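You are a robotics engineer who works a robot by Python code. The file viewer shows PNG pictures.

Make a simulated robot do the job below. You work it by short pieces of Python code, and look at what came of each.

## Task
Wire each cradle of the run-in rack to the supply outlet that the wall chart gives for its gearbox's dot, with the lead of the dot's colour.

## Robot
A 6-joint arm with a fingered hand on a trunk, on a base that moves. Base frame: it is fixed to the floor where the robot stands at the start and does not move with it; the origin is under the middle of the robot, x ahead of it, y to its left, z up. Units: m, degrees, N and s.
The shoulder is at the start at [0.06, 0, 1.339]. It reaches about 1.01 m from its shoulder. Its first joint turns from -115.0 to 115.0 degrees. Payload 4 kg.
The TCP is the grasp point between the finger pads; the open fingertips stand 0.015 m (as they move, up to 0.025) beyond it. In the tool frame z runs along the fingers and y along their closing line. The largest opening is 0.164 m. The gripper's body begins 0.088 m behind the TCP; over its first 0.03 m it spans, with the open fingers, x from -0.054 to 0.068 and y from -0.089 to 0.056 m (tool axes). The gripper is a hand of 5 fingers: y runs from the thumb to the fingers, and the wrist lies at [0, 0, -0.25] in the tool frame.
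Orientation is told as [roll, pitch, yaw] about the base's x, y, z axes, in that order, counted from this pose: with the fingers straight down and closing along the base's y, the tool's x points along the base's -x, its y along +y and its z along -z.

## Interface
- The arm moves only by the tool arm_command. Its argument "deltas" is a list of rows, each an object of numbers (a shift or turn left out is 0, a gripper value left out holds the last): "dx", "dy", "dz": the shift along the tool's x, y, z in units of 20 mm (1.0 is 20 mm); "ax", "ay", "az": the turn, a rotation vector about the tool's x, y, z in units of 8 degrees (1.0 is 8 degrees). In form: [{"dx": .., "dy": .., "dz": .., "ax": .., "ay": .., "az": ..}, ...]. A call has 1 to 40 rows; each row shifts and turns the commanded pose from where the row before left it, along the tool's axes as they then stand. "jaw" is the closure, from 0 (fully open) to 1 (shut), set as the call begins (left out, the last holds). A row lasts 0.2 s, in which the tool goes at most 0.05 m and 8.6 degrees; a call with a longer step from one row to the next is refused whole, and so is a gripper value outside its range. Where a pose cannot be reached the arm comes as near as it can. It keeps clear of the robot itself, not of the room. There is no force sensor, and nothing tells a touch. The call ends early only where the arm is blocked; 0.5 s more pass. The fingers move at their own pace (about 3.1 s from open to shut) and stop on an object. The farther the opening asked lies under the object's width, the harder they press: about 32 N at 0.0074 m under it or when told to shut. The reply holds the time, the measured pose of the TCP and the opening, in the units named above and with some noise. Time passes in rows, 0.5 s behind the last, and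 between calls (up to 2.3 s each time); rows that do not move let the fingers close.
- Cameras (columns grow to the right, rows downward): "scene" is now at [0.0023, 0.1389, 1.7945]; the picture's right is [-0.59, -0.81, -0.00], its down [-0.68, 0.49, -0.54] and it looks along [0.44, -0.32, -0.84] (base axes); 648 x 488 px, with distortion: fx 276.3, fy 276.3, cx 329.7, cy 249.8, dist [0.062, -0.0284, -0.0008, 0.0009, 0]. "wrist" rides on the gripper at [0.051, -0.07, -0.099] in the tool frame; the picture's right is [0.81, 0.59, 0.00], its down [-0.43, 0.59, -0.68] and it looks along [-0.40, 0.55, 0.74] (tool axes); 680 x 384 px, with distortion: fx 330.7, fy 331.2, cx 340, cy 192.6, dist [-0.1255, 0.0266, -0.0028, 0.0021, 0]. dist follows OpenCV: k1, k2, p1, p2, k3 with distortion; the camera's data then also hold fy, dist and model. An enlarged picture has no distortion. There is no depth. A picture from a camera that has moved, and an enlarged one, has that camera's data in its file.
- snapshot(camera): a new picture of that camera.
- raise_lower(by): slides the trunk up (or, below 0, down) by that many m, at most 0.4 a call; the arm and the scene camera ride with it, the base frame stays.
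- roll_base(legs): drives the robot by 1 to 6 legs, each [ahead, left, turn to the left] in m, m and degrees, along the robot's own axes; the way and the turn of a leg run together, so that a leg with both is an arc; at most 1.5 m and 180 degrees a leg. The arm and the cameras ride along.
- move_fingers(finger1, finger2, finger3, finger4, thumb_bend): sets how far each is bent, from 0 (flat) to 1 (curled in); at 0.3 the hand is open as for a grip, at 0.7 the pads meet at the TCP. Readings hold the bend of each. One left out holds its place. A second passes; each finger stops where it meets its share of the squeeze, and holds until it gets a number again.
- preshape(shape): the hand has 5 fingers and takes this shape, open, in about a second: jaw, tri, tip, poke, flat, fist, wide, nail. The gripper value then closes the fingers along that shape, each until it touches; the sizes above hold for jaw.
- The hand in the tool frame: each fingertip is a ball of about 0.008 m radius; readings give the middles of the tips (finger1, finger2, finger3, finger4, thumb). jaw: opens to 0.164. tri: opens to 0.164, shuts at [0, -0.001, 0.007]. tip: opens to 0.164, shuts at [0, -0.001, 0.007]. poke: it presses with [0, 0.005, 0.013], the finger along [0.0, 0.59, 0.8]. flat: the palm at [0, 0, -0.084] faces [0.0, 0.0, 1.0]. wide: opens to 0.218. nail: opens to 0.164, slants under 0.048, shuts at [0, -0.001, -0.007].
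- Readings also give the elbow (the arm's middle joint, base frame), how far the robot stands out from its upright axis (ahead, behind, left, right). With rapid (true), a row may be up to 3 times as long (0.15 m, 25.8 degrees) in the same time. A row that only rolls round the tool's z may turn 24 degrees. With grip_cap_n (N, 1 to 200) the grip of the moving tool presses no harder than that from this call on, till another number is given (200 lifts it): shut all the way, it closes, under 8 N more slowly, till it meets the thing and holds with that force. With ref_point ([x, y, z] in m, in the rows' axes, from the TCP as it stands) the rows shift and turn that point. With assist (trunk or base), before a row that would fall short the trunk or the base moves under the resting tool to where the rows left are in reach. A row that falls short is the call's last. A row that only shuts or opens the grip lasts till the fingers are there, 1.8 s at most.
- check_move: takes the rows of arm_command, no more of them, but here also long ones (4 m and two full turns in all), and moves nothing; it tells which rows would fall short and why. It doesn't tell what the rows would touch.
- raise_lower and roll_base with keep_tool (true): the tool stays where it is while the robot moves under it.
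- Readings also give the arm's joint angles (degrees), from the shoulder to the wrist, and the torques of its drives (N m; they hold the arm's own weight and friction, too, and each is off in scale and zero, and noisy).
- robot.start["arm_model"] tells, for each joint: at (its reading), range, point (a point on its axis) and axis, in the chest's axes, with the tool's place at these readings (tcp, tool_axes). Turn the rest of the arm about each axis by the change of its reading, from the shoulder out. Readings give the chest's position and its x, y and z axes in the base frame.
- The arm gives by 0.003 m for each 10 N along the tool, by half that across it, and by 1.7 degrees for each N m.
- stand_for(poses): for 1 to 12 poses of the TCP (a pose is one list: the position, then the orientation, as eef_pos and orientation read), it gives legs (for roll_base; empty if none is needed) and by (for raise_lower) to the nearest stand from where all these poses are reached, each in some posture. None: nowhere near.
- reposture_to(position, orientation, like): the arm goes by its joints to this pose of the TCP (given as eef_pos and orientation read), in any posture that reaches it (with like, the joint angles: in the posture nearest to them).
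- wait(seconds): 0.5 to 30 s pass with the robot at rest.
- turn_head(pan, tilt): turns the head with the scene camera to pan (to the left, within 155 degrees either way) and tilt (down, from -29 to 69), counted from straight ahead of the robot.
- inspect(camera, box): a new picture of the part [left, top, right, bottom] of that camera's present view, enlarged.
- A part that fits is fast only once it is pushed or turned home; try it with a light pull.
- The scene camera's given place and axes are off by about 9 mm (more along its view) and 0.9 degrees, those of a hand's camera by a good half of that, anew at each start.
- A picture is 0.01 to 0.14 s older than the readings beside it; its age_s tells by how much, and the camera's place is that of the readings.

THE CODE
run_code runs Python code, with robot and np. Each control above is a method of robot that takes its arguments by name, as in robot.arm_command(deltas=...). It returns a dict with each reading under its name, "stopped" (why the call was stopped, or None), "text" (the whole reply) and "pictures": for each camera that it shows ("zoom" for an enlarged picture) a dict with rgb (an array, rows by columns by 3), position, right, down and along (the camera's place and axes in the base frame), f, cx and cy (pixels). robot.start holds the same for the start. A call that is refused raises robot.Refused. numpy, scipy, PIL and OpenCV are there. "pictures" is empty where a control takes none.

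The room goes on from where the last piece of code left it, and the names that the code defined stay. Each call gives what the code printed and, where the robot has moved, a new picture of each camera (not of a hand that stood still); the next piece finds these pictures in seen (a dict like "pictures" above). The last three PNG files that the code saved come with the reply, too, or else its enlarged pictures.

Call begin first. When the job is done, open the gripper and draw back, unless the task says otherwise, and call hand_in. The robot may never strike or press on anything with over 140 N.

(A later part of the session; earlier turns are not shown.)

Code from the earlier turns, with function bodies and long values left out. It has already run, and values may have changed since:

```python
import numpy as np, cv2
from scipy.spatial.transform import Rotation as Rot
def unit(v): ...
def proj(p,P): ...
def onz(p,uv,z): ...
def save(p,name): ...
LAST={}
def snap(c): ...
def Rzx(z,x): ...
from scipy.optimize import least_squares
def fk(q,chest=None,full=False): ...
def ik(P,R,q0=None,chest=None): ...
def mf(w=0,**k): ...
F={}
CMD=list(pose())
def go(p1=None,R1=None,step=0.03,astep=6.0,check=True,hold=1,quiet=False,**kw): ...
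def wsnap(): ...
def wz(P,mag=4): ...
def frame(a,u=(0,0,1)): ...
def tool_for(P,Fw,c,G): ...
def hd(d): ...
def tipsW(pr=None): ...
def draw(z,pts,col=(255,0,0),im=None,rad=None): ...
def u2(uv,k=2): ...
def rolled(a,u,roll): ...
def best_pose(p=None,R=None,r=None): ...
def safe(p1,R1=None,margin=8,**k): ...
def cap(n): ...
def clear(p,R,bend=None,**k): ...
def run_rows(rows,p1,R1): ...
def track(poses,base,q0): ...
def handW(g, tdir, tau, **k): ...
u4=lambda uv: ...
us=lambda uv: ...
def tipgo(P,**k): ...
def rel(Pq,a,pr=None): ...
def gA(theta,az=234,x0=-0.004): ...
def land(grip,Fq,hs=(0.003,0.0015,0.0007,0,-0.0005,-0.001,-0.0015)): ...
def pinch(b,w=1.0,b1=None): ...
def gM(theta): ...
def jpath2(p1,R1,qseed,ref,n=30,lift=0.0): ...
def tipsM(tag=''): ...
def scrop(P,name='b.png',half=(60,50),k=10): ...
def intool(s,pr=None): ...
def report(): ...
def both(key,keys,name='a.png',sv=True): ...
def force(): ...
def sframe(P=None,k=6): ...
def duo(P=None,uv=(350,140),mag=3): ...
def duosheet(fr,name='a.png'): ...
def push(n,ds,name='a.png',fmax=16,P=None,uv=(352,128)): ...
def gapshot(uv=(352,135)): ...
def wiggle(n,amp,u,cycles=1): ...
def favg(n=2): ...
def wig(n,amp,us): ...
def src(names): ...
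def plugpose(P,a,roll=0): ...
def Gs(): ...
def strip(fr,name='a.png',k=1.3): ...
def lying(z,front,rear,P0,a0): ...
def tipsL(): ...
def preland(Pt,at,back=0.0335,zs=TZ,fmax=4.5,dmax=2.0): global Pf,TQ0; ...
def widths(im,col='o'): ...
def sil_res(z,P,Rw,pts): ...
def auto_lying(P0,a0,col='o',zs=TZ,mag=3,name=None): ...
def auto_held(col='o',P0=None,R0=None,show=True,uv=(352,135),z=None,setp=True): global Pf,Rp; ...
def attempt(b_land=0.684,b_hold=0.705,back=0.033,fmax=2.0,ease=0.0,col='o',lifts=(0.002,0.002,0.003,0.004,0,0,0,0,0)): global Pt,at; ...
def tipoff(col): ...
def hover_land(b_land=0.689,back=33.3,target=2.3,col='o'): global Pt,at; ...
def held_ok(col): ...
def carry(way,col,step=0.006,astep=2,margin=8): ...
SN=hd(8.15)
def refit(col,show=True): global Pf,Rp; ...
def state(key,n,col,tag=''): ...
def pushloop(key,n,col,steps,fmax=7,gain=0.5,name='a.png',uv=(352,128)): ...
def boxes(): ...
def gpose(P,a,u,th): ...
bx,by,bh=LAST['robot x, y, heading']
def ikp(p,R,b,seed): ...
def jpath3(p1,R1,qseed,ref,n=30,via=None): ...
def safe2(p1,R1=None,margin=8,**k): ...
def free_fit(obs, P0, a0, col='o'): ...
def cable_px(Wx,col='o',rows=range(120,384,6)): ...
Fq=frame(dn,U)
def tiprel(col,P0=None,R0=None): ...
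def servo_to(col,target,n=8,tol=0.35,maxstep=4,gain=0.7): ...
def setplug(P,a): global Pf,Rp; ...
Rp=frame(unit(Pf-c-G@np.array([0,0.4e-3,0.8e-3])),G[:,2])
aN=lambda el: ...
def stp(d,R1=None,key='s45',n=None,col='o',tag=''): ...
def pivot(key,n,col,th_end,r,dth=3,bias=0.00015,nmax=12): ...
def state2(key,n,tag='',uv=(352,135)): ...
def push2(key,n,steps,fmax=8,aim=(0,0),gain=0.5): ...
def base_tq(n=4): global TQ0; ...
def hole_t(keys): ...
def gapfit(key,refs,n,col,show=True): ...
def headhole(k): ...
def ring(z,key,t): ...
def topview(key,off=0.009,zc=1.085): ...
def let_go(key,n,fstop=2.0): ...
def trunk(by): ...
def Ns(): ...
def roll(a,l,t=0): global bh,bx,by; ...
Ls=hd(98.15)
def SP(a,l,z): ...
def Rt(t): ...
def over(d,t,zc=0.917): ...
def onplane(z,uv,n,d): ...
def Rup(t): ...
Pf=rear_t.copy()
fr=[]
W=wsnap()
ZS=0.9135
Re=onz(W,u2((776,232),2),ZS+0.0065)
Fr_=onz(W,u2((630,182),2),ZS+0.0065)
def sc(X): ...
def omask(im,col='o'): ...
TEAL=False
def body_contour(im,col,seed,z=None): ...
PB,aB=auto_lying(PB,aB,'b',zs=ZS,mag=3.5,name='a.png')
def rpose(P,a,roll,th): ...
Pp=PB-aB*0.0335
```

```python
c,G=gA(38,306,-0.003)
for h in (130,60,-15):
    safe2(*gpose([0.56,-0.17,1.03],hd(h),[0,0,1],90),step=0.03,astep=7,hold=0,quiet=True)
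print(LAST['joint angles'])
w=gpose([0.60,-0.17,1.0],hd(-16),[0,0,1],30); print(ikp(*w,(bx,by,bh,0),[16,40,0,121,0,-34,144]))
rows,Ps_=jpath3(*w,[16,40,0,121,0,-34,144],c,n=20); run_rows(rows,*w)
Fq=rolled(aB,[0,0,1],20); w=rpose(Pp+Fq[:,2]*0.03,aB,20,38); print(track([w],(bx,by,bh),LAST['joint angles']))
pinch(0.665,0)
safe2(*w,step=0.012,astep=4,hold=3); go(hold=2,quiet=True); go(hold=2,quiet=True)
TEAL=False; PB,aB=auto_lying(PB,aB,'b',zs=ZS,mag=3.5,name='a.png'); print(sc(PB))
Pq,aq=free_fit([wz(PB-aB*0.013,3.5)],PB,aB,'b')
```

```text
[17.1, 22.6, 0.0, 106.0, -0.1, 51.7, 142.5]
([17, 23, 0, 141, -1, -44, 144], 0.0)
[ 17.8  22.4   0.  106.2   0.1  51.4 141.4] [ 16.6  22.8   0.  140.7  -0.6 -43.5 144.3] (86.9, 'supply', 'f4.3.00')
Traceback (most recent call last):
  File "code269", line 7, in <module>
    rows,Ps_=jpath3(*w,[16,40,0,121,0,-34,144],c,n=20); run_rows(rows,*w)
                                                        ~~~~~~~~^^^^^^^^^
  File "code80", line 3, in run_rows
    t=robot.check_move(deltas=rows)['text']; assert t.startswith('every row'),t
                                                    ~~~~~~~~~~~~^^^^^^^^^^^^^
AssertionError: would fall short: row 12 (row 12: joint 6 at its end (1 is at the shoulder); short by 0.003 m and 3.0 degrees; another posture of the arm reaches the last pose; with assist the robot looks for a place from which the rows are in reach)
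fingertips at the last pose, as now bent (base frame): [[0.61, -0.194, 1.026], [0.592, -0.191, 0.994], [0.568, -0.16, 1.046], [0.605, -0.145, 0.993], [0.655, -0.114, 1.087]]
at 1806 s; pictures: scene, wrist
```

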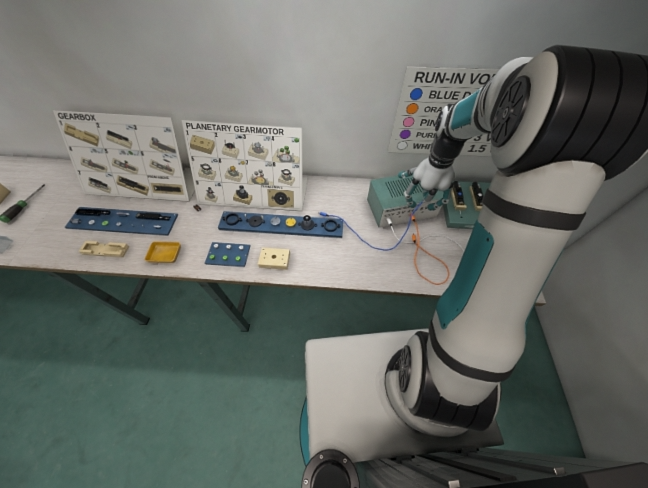

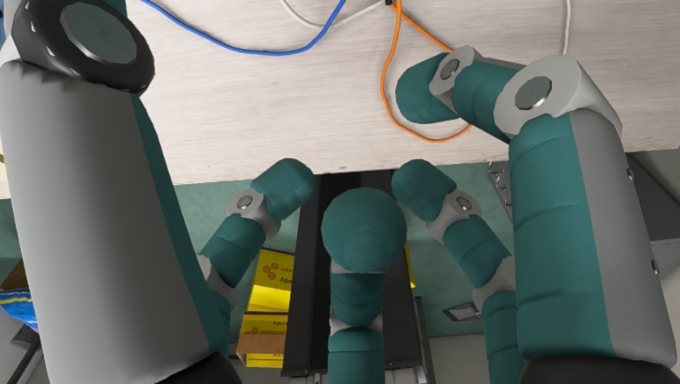

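```python
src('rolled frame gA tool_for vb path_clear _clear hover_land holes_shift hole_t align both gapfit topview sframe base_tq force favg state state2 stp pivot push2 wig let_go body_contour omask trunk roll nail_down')
s=snap('scene'); save(cv2.resize(s['rgb'],None,fx=2,fy=2,interpolation=cv2.INTER_CUBIC),'a.png'); save(wsnap(),'b.png'); print(LAST['joint angles'])
```

```text
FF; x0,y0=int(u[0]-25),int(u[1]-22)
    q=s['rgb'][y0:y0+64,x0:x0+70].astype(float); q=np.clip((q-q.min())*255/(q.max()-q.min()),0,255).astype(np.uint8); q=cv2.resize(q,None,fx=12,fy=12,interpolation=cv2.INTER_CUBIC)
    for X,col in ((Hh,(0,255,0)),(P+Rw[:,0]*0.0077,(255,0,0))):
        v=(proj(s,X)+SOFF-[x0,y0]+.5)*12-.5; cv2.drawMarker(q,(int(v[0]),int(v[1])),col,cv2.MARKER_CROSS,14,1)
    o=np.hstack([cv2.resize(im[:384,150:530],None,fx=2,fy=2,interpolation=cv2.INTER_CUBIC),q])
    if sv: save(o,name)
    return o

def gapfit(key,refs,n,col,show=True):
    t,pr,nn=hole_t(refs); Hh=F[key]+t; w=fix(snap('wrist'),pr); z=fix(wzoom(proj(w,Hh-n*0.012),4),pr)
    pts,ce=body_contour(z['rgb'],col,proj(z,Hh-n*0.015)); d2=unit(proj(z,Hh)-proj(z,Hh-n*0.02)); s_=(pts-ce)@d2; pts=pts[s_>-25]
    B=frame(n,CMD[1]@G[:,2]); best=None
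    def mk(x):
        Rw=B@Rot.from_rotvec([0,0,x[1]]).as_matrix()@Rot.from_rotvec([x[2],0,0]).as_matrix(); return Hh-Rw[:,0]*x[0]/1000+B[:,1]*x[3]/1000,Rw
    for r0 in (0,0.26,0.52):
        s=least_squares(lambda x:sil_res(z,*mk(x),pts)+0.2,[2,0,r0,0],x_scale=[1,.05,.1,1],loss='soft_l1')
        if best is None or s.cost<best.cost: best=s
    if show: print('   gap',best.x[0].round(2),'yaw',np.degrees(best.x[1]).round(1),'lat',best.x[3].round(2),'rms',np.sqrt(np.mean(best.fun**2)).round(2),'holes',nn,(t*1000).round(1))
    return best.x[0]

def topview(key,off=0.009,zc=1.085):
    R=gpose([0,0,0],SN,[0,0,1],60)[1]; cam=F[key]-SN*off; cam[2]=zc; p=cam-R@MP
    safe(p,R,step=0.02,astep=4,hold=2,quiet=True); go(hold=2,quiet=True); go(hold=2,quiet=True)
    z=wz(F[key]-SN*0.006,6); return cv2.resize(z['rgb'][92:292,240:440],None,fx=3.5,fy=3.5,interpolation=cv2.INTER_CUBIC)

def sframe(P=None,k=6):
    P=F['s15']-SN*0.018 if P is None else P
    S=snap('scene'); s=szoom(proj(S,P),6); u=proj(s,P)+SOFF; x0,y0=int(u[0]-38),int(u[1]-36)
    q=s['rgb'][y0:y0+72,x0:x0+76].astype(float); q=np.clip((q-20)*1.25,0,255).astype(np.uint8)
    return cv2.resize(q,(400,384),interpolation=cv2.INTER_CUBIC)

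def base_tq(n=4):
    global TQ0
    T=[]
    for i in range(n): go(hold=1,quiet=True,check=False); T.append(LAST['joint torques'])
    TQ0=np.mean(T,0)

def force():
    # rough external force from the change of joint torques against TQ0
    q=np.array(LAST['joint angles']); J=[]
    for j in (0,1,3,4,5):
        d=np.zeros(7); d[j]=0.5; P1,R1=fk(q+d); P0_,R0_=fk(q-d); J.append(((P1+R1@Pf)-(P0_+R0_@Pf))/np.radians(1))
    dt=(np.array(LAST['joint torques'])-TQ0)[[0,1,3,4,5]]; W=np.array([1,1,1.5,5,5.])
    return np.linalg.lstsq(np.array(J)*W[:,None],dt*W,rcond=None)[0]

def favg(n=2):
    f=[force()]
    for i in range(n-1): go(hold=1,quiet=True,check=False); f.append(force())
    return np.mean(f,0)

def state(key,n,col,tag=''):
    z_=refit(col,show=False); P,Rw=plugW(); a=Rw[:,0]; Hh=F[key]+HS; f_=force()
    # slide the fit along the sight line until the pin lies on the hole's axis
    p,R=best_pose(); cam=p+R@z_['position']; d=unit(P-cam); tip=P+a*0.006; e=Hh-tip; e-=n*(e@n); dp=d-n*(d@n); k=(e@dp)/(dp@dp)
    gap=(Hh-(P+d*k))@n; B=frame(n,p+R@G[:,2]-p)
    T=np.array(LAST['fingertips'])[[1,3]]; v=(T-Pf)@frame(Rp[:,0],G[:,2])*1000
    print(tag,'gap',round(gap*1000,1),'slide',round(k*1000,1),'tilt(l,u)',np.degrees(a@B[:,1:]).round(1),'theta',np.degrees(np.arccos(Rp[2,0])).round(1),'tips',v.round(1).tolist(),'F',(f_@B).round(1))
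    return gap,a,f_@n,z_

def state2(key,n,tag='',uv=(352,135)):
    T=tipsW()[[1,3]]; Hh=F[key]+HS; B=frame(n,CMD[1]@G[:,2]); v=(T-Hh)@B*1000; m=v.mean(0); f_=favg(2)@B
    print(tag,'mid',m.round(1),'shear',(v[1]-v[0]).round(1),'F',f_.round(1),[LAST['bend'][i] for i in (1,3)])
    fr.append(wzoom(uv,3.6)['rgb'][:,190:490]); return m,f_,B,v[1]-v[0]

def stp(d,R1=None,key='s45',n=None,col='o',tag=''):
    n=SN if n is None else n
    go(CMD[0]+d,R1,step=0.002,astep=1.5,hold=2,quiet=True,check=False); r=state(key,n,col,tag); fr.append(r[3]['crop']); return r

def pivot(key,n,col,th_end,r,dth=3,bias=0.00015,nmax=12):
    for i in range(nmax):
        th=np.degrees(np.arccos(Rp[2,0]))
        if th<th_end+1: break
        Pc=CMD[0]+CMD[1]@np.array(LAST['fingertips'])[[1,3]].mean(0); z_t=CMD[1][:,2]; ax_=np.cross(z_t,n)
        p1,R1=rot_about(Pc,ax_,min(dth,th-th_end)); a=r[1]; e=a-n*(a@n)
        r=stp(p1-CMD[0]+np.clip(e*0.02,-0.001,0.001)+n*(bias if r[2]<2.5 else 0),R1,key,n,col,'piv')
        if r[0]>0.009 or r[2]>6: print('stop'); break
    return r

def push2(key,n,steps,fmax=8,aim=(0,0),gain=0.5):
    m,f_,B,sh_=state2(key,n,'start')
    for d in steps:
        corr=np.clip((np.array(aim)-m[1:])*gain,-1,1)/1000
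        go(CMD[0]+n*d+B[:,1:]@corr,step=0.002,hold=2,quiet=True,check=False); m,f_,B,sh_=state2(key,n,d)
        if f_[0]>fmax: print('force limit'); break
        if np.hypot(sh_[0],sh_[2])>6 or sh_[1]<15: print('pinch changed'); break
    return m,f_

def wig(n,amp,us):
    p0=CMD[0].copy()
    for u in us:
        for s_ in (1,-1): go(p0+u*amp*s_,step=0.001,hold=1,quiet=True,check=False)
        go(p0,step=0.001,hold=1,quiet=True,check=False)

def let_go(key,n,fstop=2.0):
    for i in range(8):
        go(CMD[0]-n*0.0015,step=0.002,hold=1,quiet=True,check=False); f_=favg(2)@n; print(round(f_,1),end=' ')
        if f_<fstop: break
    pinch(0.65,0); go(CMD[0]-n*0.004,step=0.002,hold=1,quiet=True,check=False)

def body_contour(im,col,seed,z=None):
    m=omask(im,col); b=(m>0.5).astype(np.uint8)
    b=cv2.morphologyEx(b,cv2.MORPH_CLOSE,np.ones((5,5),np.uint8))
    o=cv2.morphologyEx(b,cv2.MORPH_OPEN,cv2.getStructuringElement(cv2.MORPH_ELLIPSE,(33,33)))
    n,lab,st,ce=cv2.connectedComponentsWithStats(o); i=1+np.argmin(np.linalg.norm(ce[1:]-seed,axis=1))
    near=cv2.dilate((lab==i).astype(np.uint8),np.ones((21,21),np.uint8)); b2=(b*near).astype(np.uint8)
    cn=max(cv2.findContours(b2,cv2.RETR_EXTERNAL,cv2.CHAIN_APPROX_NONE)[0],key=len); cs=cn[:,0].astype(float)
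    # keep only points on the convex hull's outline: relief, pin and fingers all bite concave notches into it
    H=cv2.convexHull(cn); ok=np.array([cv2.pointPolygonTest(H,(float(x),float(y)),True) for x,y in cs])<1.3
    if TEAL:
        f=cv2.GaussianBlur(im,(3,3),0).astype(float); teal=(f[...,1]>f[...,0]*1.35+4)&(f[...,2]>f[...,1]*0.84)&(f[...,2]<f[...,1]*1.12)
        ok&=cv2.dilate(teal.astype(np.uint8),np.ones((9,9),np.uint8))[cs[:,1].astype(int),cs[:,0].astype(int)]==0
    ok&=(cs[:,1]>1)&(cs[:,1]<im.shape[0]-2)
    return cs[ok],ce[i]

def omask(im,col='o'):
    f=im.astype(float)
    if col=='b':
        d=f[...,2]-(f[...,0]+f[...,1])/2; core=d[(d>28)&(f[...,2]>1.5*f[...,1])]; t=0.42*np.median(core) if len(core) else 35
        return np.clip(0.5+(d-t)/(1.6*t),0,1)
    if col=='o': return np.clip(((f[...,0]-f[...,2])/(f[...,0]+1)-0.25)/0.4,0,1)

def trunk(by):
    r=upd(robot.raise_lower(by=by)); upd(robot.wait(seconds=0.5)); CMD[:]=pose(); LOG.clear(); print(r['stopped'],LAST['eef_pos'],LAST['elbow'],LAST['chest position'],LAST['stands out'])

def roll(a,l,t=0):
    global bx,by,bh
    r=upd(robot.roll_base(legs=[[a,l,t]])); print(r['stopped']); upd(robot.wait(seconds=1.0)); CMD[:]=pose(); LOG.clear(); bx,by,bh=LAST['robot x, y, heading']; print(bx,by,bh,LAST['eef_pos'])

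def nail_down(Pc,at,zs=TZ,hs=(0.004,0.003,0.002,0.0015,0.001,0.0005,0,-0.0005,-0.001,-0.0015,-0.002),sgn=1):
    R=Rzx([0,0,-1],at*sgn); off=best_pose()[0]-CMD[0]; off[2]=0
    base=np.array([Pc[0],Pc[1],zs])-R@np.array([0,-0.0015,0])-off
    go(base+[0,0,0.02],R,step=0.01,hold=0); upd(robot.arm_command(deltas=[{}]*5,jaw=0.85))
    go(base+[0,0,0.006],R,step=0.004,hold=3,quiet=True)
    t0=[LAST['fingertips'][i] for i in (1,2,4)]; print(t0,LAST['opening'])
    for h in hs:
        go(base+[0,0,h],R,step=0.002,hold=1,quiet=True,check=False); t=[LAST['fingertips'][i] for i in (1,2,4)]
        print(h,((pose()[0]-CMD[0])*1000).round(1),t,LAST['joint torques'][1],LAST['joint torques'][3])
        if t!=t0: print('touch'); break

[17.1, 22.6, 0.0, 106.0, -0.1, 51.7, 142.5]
at 1806 s; pictures: a.png, b.png
```

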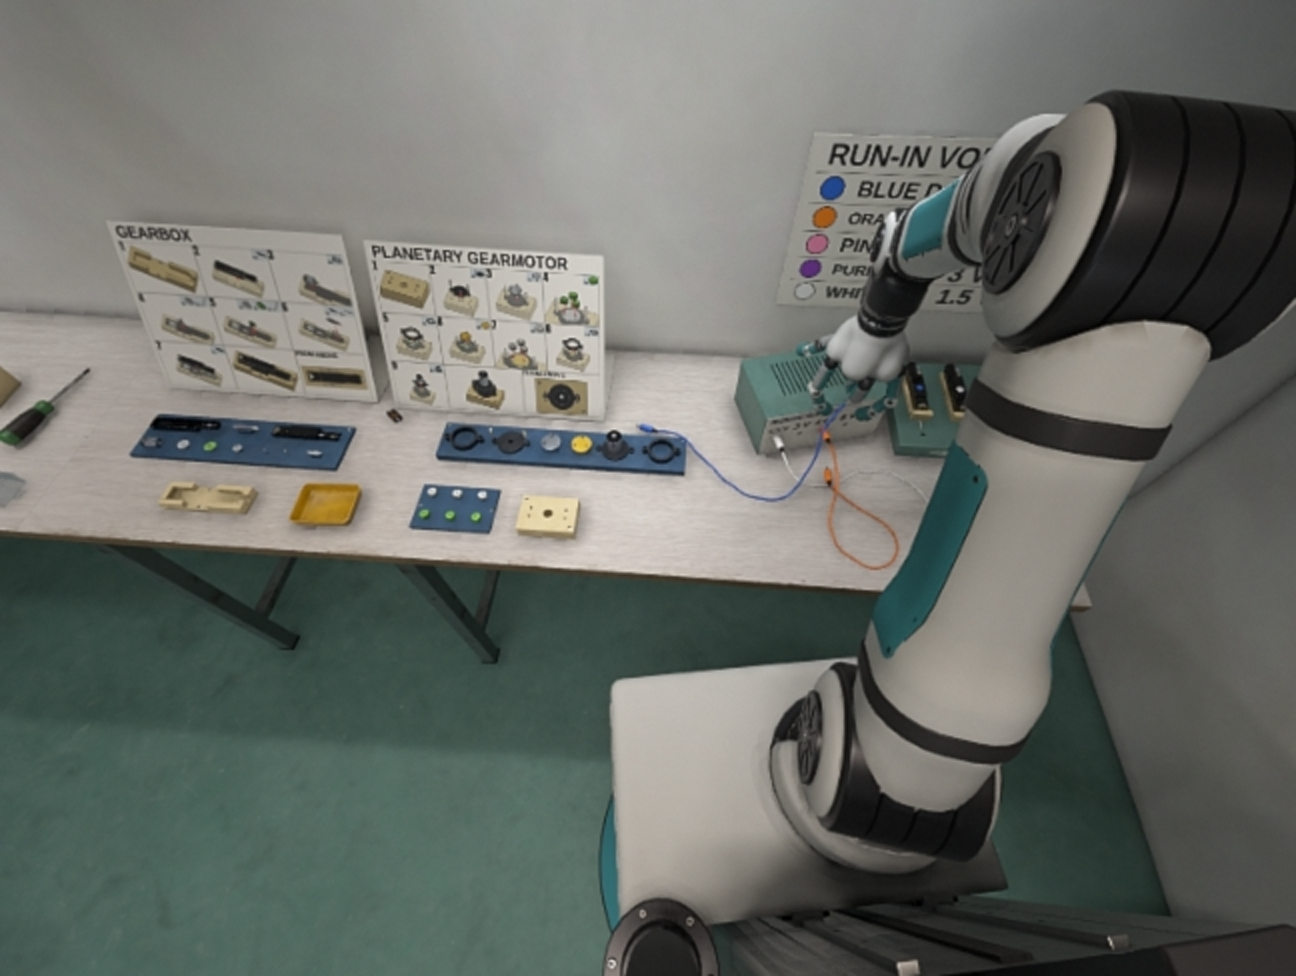

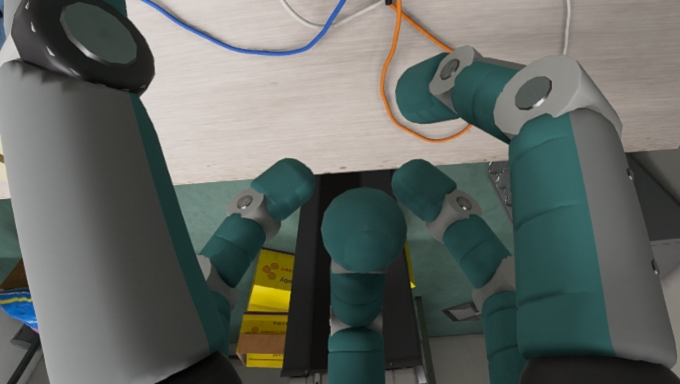

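```python
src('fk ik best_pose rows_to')
q0=np.array(LAST['joint angles']); print(q0, ik(CMD[0],CMD[1]))
P_,R_=fk(q0); print((P_-CMD[0])*1000, np.degrees(Rot.from_matrix(R_@CMD[1].T).as_rotvec()))
b=(bx,by,bh,0)
print(PB,aB,Pp)
seq_=[rpose(Pp+[0,0,0.05],aB,20,38),rpose(Pp,aB,20,38),rpose(Pp+[0,0,0.03],aB,0,38)]
for h in (-35,-25,-15,-5,8.15): seq_.append(gpose(F['s6']-SN*0.08+[0,0,0.08],hd(h),[0,0,1],45))
for th in (45,35,25,18): seq_.append(gpose(F['s6']-SN*0.04,SN,[0,0,1],th))
for r_ in track(seq_,b,[16,40,0,121,21,-34,161]): print(r_)
print(F)
```

```text
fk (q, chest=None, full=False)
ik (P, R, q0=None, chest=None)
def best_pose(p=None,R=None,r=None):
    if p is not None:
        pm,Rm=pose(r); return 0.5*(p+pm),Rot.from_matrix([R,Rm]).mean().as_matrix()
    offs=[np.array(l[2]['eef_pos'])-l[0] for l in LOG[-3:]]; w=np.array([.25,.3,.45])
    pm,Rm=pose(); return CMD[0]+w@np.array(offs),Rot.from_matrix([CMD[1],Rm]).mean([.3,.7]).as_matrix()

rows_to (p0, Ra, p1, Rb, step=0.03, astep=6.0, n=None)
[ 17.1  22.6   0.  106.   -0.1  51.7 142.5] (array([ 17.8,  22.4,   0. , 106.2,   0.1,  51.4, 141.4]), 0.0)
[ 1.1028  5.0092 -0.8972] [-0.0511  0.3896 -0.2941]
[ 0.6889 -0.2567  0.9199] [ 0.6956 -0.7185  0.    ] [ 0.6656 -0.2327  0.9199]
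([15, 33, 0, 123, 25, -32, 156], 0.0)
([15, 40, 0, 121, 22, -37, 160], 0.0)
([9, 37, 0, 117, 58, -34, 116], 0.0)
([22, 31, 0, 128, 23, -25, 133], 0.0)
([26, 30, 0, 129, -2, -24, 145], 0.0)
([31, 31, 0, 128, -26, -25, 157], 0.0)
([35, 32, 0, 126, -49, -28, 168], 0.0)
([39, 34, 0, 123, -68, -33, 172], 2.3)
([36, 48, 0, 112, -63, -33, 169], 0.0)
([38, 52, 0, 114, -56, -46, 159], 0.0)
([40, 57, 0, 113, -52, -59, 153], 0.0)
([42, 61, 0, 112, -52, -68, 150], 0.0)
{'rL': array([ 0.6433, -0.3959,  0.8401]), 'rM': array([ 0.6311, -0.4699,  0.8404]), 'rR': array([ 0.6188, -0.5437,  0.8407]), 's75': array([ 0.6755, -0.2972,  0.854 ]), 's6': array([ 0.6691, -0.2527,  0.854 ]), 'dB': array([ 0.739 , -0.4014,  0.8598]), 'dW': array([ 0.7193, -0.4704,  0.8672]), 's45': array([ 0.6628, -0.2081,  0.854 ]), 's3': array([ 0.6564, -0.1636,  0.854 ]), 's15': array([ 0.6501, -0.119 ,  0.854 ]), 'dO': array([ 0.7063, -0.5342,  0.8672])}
at 1806 s; pictures: none, as the robot has not moved
```

```python
qs,_=ik(CMD[0],CMD[1]); print(qs)
pT,RT=gpose([0.60,-0.17,1.0],hd(-16),[0,0,1],30); qT,e=ik(pT,RT,np.array([16,40,0,121,0,-34,144.])); print(qT,e)
cands=[]
for q7 in (141.4,120,100):
  for n in (16,20,25):
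    q1=qT.copy(); q1[0]=qs[0]; q1[2]=0; q1[4]=0; q1[6]=q7
    p1,R1=fk(q1)
    try:
        rows,Ps=jpath3(p1,R1,q1,c,n=n)
        t=robot.check_move(deltas=rows)['text']; print(q7,n,t[:150])
        if t.startswith('every row'): cands.append((rows,p1,R1,q7,n))
    except Exception as ex: print(q7,n,'ERR',str(ex)[:150])
print([x[3:] for x in cands])
```

```text
[ 17.8  22.4   0.  106.2   0.1  51.4 141.4]
[ 16.6  22.8   0.  140.7  -0.6 -43.5 144.3] 0.0
[ 17.8  22.4   0.  106.2   0.1  51.4 141.4] [ 17.8  22.8   0.  140.7   0.  -43.5 141.4] (88.9, 'supply', 'f4.3.00')
141.4 16 every row is in reach
fingertips at the last pose, as now bent (base frame): [[0.606, -0.206, 1.026], [0.588, -0.204, 0.994], [0.564, -0.17, 1.046], [
[ 17.8  22.4   0.  106.2   0.1  51.4 141.4] [ 17.8  22.8   0.  140.7   0.  -43.5 141.4] (88.9, 'supply', 'f4.3.00')
141.4 20 would fall short: row 12 (row 12: joint 6 at its end (1 is at the shoulder); short by 0.003 m and 3.0 degrees; another posture of the arm reaches the 
[ 17.8  22.4   0.  106.2   0.1  51.4 141.4] [ 17.8  22.8   0.  140.7   0.  -43.5 141.4] (88.9, 'supply', 'f4.3.00')
141.4 25 every row is in reach
fingertips at the last pose, as now bent (base frame): [[0.606, -0.206, 1.026], [0.587, -0.204, 0.994], [0.564, -0.17, 1.046], [
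[ 17.8  22.4   0.  106.2   0.1  51.4 141.4] [ 17.8  22.8   0.  140.7   0.  -43.5 120. ] (86.9, 'supply', 'f4.3.00')
120 16 would fall short: row 11, 12, 13, 14, 15, 16 (row 11: joint 6 at its end (1 is at the shoulder); short by 0.003 m and 3.0 degrees; another posture of 
[ 17.8  22.4   0.  106.2   0.1  51.4 141.4] [ 17.8  22.8   0.  140.7   0.  -43.5 120. ] (86.9, 'supply', 'f4.3.00')
120 20 would fall short: row 12 (row 12: joint 6 at its end (1 is at the shoulder); short by 0.003 m and 3.0 degrees; another posture of the arm reaches the 
[ 17.8  22.4   0.  106.2   0.1  51.4 141.4] [ 17.8  22.8   0.  140.7   0.  -43.5 120. ] (86.9, 'supply', 'f4.3.00')
120 25 every row is in reach
fingertips at the last pose, as now bent (base frame): [[0.613, -0.194, 1.031], [0.592, -0.205, 1.003], [0.566, -0.162, 1.044], 
[ 17.8  22.4   0.  106.2   0.1  51.4 141.4] [ 17.8  22.8   0.  140.7   0.  -43.5 100. ] (87.0, 'supply', 'f4.3.00')
100 16 would fall short: row 10 (row 10: joint 6 at its end (1 is at the shoulder); short by 0.004 m and 5.0 degrees; another posture of the arm reaches the 
[ 17.8  22.4   0.  106.2   0.1  51.4 141.4] [ 17.8  22.8   0.  140.7   0.  -43.5 100. ] (87.0, 'supply', 'f4.3.00')
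100 20 would fall short: row 12, 13, 14, 15, 16, 17, 18 (row 12: the arm can't take that pose from this posture; short by 0.002 m and 3.0 degrees; another po
[ 17.8  22.4   0.  106.2   0.1  51.4 141.4] [ 17.8  22.8   0.  140.7   0.  -43.5 100. ] (87.0, 'supply', 'f4.3.00')
100 25 every row is in reach
fingertips at the last pose, as now bent (base frame): [[0.617, -0.182, 1.031], [0.597, -0.204, 1.009], [0.566, -0.156, 1.04], [
[(141.4, 16), (141.4, 25), (120, 25), (100, 25)]
at 1806 s; pictures: scene, wrist
```

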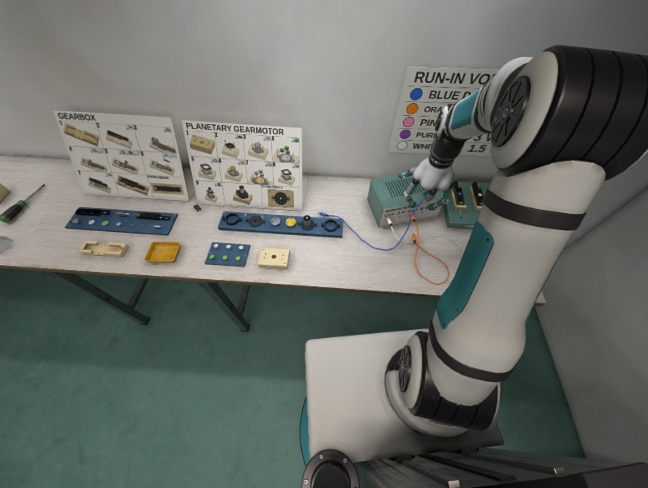

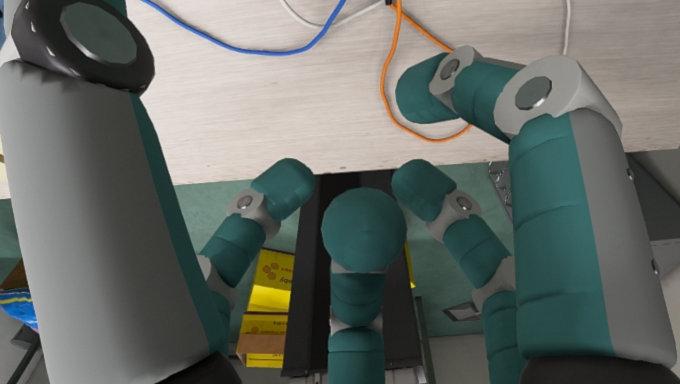

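```python
rows,p1,R1=cands[1][:3]
run_rows(rows,p1,R1); print(LAST['elbow'],LAST['chest position'])
```

```text
[17.2, 22.1, 0.0, 140.3, 0.8, -41.1, 141.0] [ 0.7  1.2 -2. ] [0.5 1.3 0. ]
[0.2359, -0.0674, 1.5122] [0.0155, -0.0185, 1.1972]
at 1813 s; pictures: scene, wrist
```

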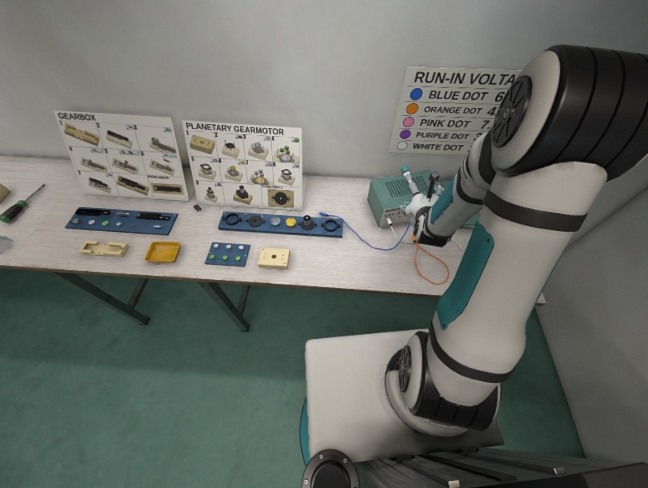

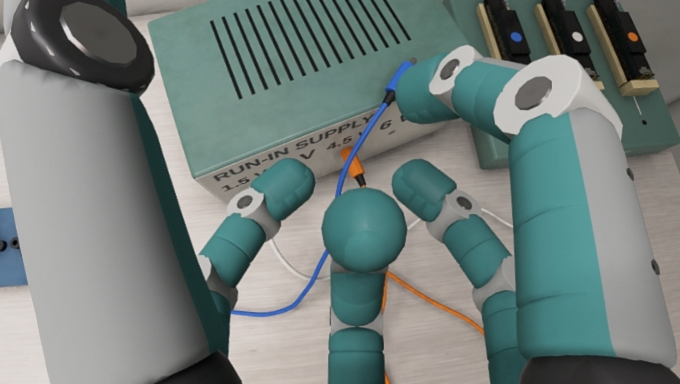

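```python
print(c,G.round(3))
U=rolled(aB,[0,0,1],20)[:,2]; print(U)
for h in (0.06,0.04,0.02,0.01,0.0):
    p,R=rpose(Pp+U*h,aB,20,38); print(h,clear(p,R,n=3))
p,R=rpose(Pp+U*0.06,aB,20,38); safe(p,R,step=0.015,astep=3,hold=1)
p,R=rpose(Pp+U*0.03,aB,20,38); safe(p,R,step=0.01,astep=3,hold=3); go(hold=2,quiet=True); go(hold=2,quiet=True)
print(LAST['joint angles'])
P1,a1=auto_lying(PB,aB,'b',zs=ZS,name='a.png')
save(wsnap(),'b.png')
```

```text
[-0.0018  0.0024  0.0068] [[ 0.362 -0.809  0.463]
 [-0.498 -0.588 -0.638]
 [ 0.788  0.    -0.616]]
[-0.2457 -0.2379  0.9397]
0.06 [(53.2, 'supply', 'f2.3.00'), (105.3, 'o_s', 'f2.2.75'), (137.5, 'w_s', 'f3.0.75')]
0.04 [(35.1, 'supply', 'f2.3.00'), (86.2, 'o_s', 'f2.2.50'), (118.9, 'w_s', 'f3.0.75')]
0.02 [(19.2, 'supply', 'f2.3.00'), (67.2, 'o_s', 'f2.2.25'), (100.2, 'w_s', 'f3.0.50')]
0.01 [(10.7, 'supply', 'f4.3.00'), (57.7, 'o_s', 'f2.2.25'), (90.8, 'w_s', 'f3.0.50')]
0.0 [(1.3, 'supply', 'f4.3.00'), (48.3, 'o_s', 'f2.2.00'), (81.7, 'w_s', 'f3.0.50')]
t 1815.9 err mm [ 0.1 -0.3 -2. ] deg [ 0.53  0.88 -0.04] q [17.3, 30.7, 0.0, 124.8, 22.5, -30.3, 157.4] chest [0.0158, -0.0187, 1.1972]
t 1817.4 err mm [-0.3  4.  -1.1] deg [0.44 0.92 0.06] q [15.9, 35.3, 0.0, 123.1, 22.9, -33.2, 158.5] chest [0.016, -0.0187, 1.1972]
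[15.9, 35.3, 0.0, 123.1, 22.9, -33.2, 158.5]
lying [ 0.6902 -0.2556  0.9199] head -46.1 rms 0.38 395
at 1819 s; pictures: scene, wrist, a.png, b.png
```

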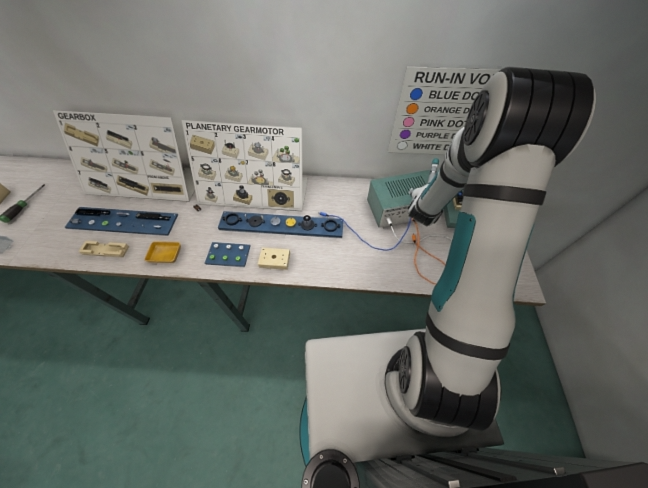

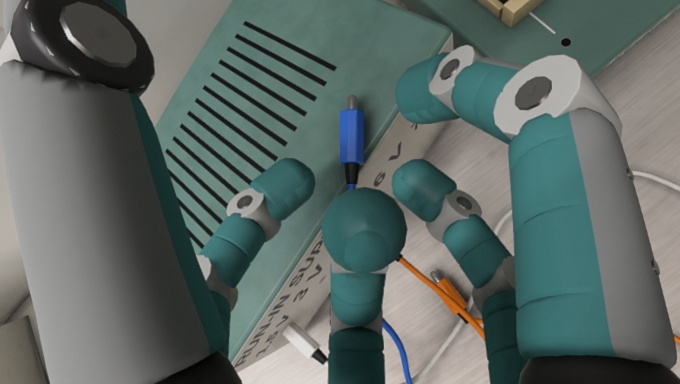

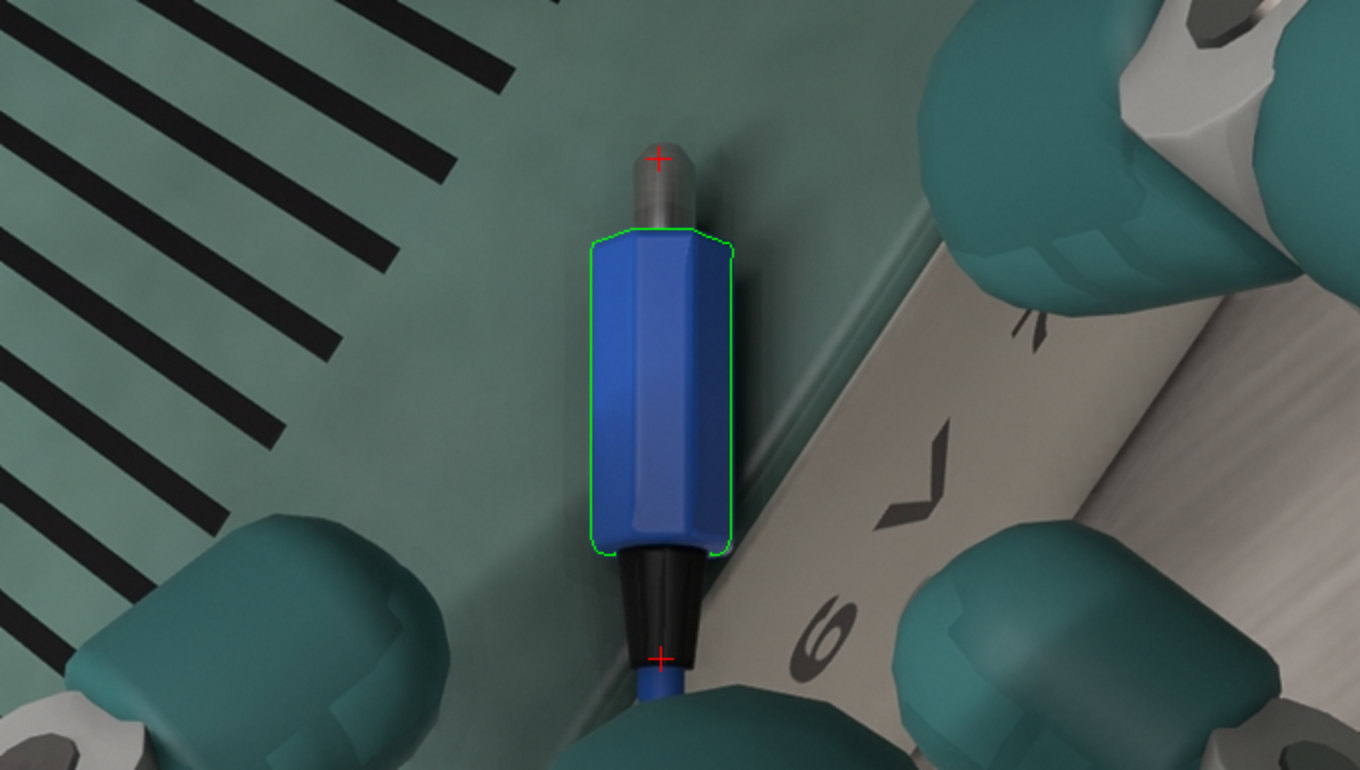

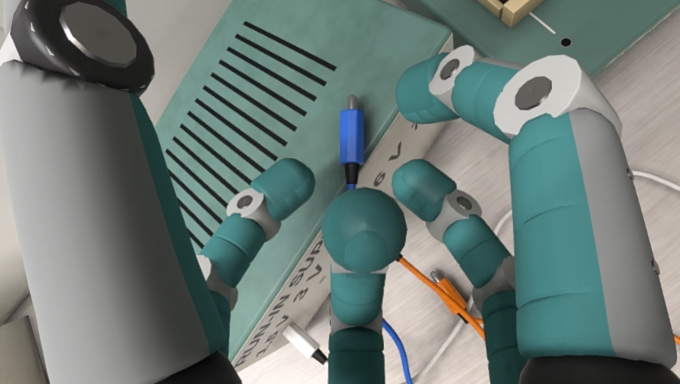

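```python
PB,aB=P1,a1
pinch(0.68); go(hold=2,quiet=True); print(tipsL().round(1))
PB,aB=auto_lying(PB,aB,'b',zs=ZS)
setplug(PB,aB); P0t=Pf.copy(); print('plane',((Pf-c)@G*1000).round(1))
for i in range(2): z_,P_,R_=auto_held('b',P0t,Rp,uv=(352,135),setp=False)
rel(PB,aB)
Pp=PB-aB*0.0335
off=best_pose()[0]-CMD[0]; print(off*1000)
p,R=rpose(Pp+U*0.012,aB,20,38); safe(p-off,R,step=0.004,astep=2,hold=3,margin=4); go(hold=2,quiet=True); go(hold=2,quiet=True)
PB2,aB2=auto_lying(PB,aB,'b',zs=ZS,name='a.png')
setplug(PB2,aB2); P0t=Pf.copy(); print('plane',((Pf-c)@G*1000).round(1))
for i in range(2): z_,P_,R_=auto_held('b',P0t,Rp,uv=(352,135),setp=False)
rel(PB2,aB2)
```

```text
[[ -0.3 -12.5  -0.4]
 [ -0.3  12.   -0.6]]
lying [ 0.6902 -0.2556  0.9199] head -46.3 rms 0.51 394
plane [ 37.   -0.1 -28.2]
  held: front [ 36.6  -0.3 -26.4] theta 41.7 yaw -0.2 tips [[-35.1, -12.4, 28.3], [-35.2, 12.1, 28.2]] bend [0.67, 0.67] rms 0.43
  held: front [ 36.6  -0.3 -26.3] theta 42.1 yaw -0.3 tips [[-34.9, -12.4, 28.5], [-35.0, 12.1, 28.3]] bend [0.67, 0.67] rms 0.42
   f1 along -15.7 left/up [-39.2  44. ] perp 58.9 z 0.9639
   f2 along -36.9 left/up [-21.3  22.4] perp 30.9 z 0.9423
   f3 along -62.7 left/up [-28.5  76.5] perp 81.6 z 0.9964
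   f4 along -37.0 left/up [ 1.9 30.5] perp 30.6 z 0.9504
   th along 12.1 left/up [ 25.5 128.7] perp 131.2 z 1.0486
[-0.2717  3.941  -1.1463]
t 1823.4 err mm [ 0.3  2.2 -3.2] deg [ 0.45  0.91 -0.15] q [15.2, 38.3, 0.0, 121.3, 24.0, -34.4, 158.6] chest [0.0161, -0.0187, 1.1972]
lying [ 0.6898 -0.2574  0.9199] head -46.4 rms 0.65 443
plane [33.   0.3 -9.5]
  held: front [33.2  0.2 -9. ] theta 42.8 yaw 0.6 tips [[-32.8, -12.3, 11.3], [-32.6, 12.2, 11.1]] bend [0.67, 0.67] rms 0.54
  held: front [33.1  0.2 -8.9] theta 43.2 yaw 0.6 tips [[-32.7, -12.3, 11.5], [-32.5, 12.2, 11.3]] bend [0.67, 0.67] rms 0.55
   f1 along -12.2 left/up [-33.2  26.2] perp 42.2 z 0.9461
   f2 along -33.3 left/up [-15.    4.6] perp 15.7 z 0.9245
   f3 along -59.1 left/up [-22.   58.7] perp 62.7 z 0.9786
   f4 along -33.2 left/up [ 8.1 12.7] perp 15.1 z 0.9326
   th along 16.2 left/up [ 31.3 110.9] perp 115.2 z 1.0308
at 1825 s; pictures: scene, wrist, a.png
```

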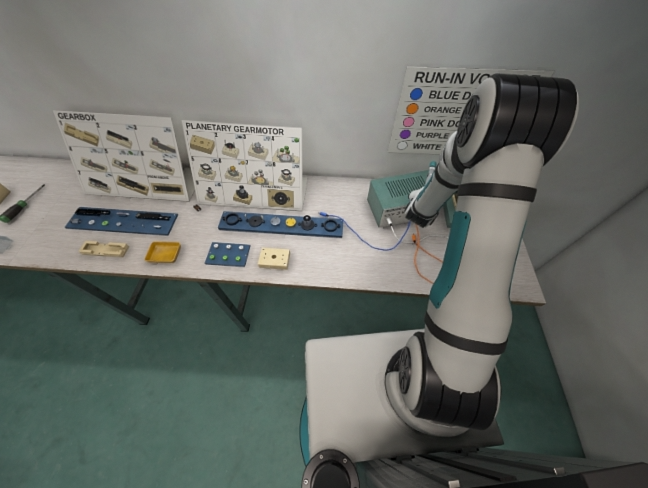

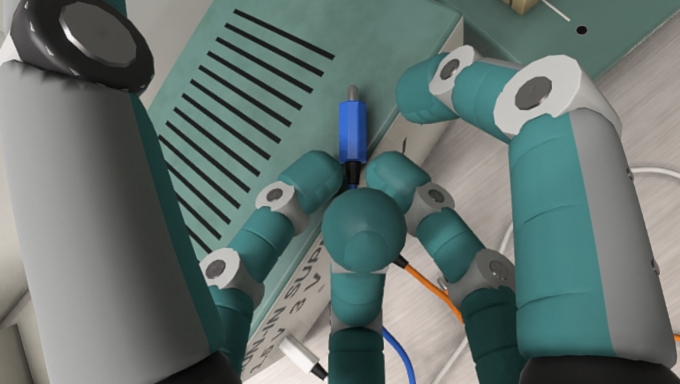

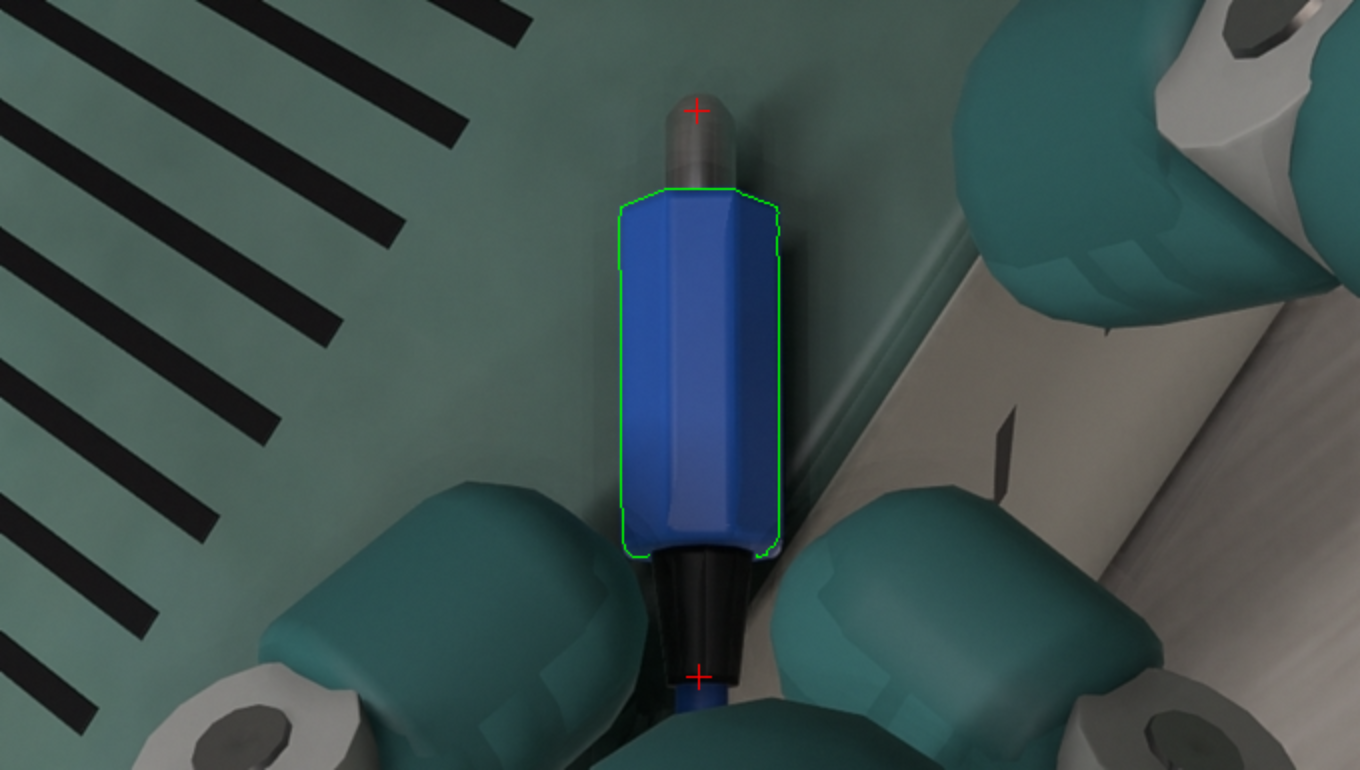

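```python
def lyfit(P0,a0,col,zs,mag=4):
    z=wz(P0-a0*0.013,mag); pts,ce=body_contour(z['rgb'],col,proj(z,P0-a0*0.013)); h0=np.degrees(np.arctan2(a0[1],a0[0])); out=[]
    T=tipsW(z['tool'])[[1,3]].mean(0); up=z['tool'][1]@G[:,2]
    for free in (0,1):
        best=None
        def mk(x): a=hd(x[2]); return np.array([x[0],x[1],zs+0.0064+free*x[4]]),rolled(a,[0,0,1],x[3])
        for r0 in (0,15,30):
            s=least_squares(lambda x:np.r_[sil_res(z,*mk(x),pts)+0.2,x[4]*10],[P0[0],P0[1],h0,r0,0],x_scale=[.001,.001,3,10,.001],loss='soft_l1')
            if best is None or s.cost<best.cost: best=s
        P,Rw=mk(best.x); Fp=frame(Rw[:,0],up); out.append(((T-P)@Fp*1000,P,Rw[:,0],Fp,np.sqrt(np.mean(best.fun**2))))
    print('  plane',out[0][0].round(1),round(out[0][4],2),'size',out[1][0].round(1),round(out[1][4],2),'head',np.degrees(np.arctan2(out[0][2][1],out[0][2][0])).round(1),[LAST['bend'][k] for k in (1,3)],tipsL().round(1).tolist())
    return (out[0][0]+out[1][0])/2,out[0][1],out[0][2],out[0][3],z
PB,aB=PB2,aB2
for i in range(5):
    v,PB,aB,Fp,z=lyfit(PB,aB,'b',ZS)
    e=np.array([-33.5,0,2.0])-v
    if np.all(np.abs(e)<0.5): break
    e*=0.75; e*=min(1,4/np.linalg.norm(e))
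    go(CMD[0]+Fp@e/1000,step=0.002,hold=3,quiet=True,check=False)
save(cv2.resize(z['rgb'],None,fx=2,fy=2),'a.png'); print(tipsW()[[1,3]])
```

```text
plane [-33.2  -0.3   9.3] 0.64 size [-33.4  -0.3   9.7] 0.62 head -46.2 [0.67, 0.67] [[-0.3, -12.5, -0.4], [-0.3, 12.0, -0.6]]
  plane [-33.5  -0.8   5.8] 0.69 size [-33.4  -0.8   5.6] 0.69 head -46.3 [0.67, 0.67] [[-0.3, -12.5, -0.4], [-0.3, 12.0, -0.6]]
  plane [-33.6  -0.5   3.9] 0.68 size [-33.4  -0.5   3.4] 0.67 head -46.5 [0.67, 0.67] [[-0.3, -12.5, -0.4], [-0.3, 12.0, -0.6]]
  plane [-33.8  -0.6   2.6] 0.66 size [-33.7  -0.6   2.6] 0.66 head -46.5 [0.67, 0.67] [[-0.3, -12.5, -0.4], [-0.3, 12.0, -0.6]]
  plane [-33.6   1.    2.1] 1.12 size [-33.7   1.1   2.5] 1.06 head -47.2 [0.67, 0.67] [[-0.3, -12.5, -0.4], [-0.3, 12.0, -0.6]]
[[ 0.6572 -0.2411  0.9168]
 [ 0.674  -0.2253  0.925 ]]
at 1830 s; pictures: scene, wrist, a.png
```

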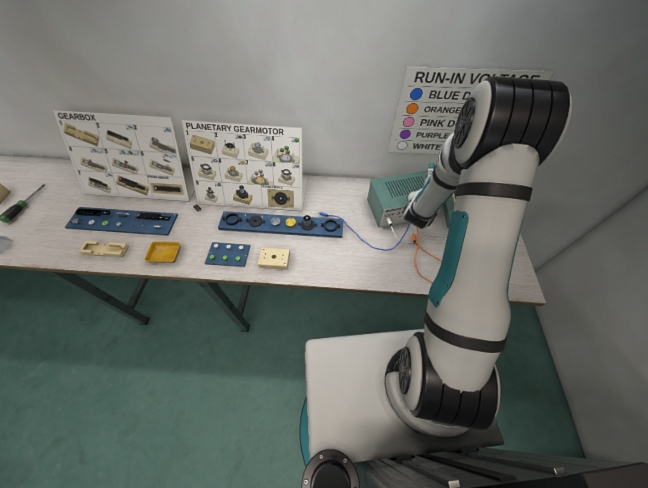

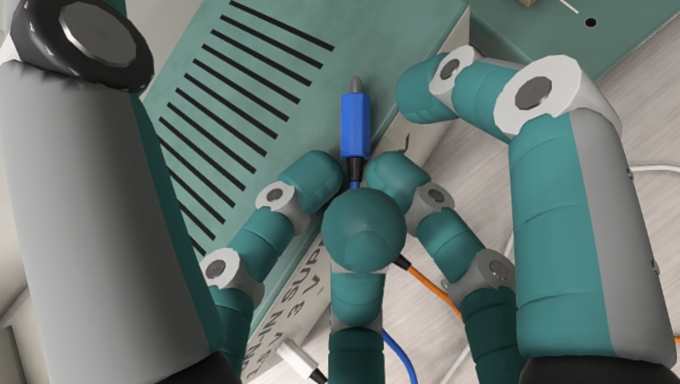

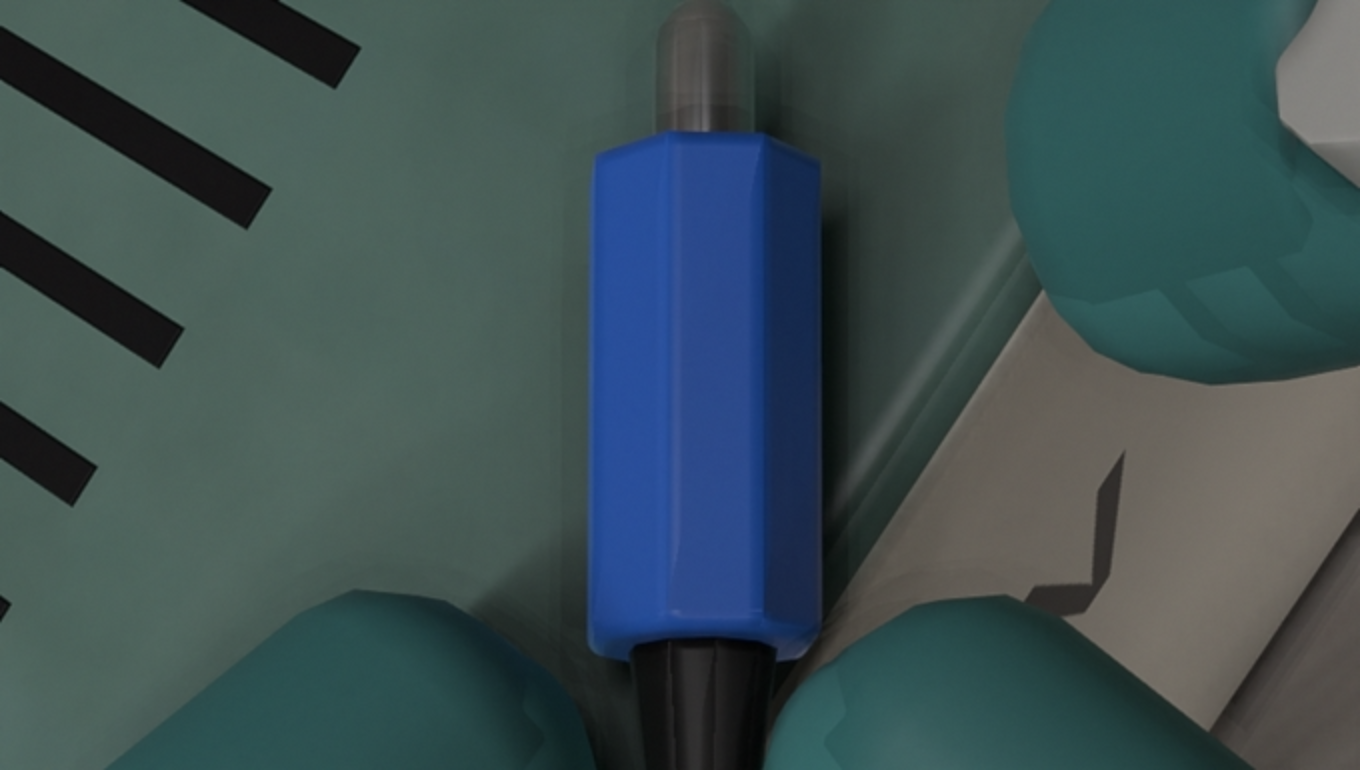

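```python
for i in range(7):
    v,PB,aB,Fp,z=lyfit(PB,aB,'b',ZS,mag=3.5)
    e=np.array([-33.6,0,-0.3])-v
    if np.all(np.abs(e)<[0.6,0.55,0.35]) or i==6: break
    e*=[0.6,0.6,0.7]; e*=min(1,1.5/np.linalg.norm(e))
    go(CMD[0]+Fp@e/1000,step=0.002,hold=3,quiet=True,check=False)
    if tipsL()[:,2].max()>0.3: print('finger moved'); break
save(cv2.resize(z['rgb'],None,fx=2,fy=2),'a.png'); print(tipsW()[[1,3]])
```

```text
plane [-33.    0.2   1. ] 1.11 size [-33.6   0.3   2.2] 0.88 head -47.2 [0.67, 0.67] [[-0.3, -12.5, -0.4], [-0.3, 12.0, -0.6]]
  plane [-33.4   0.5  -0.2] 1.08 size [-33.8   0.6   0.8] 0.91 head -46.3 [0.67, 0.67] [[-0.3, -12.5, -0.4], [-0.3, 12.0, -0.6]]
  plane [-34.    0.5  -0.5] 1.01 size [-34.2   0.6  -0.1] 0.96 head -46.3 [0.67, 0.67] [[-0.3, -12.5, -0.4], [-0.3, 12.0, -0.6]]
[[ 0.6572 -0.2407  0.9156]
 [ 0.674  -0.2248  0.9237]]
at 1832 s; pictures: scene, wrist, a.png
```

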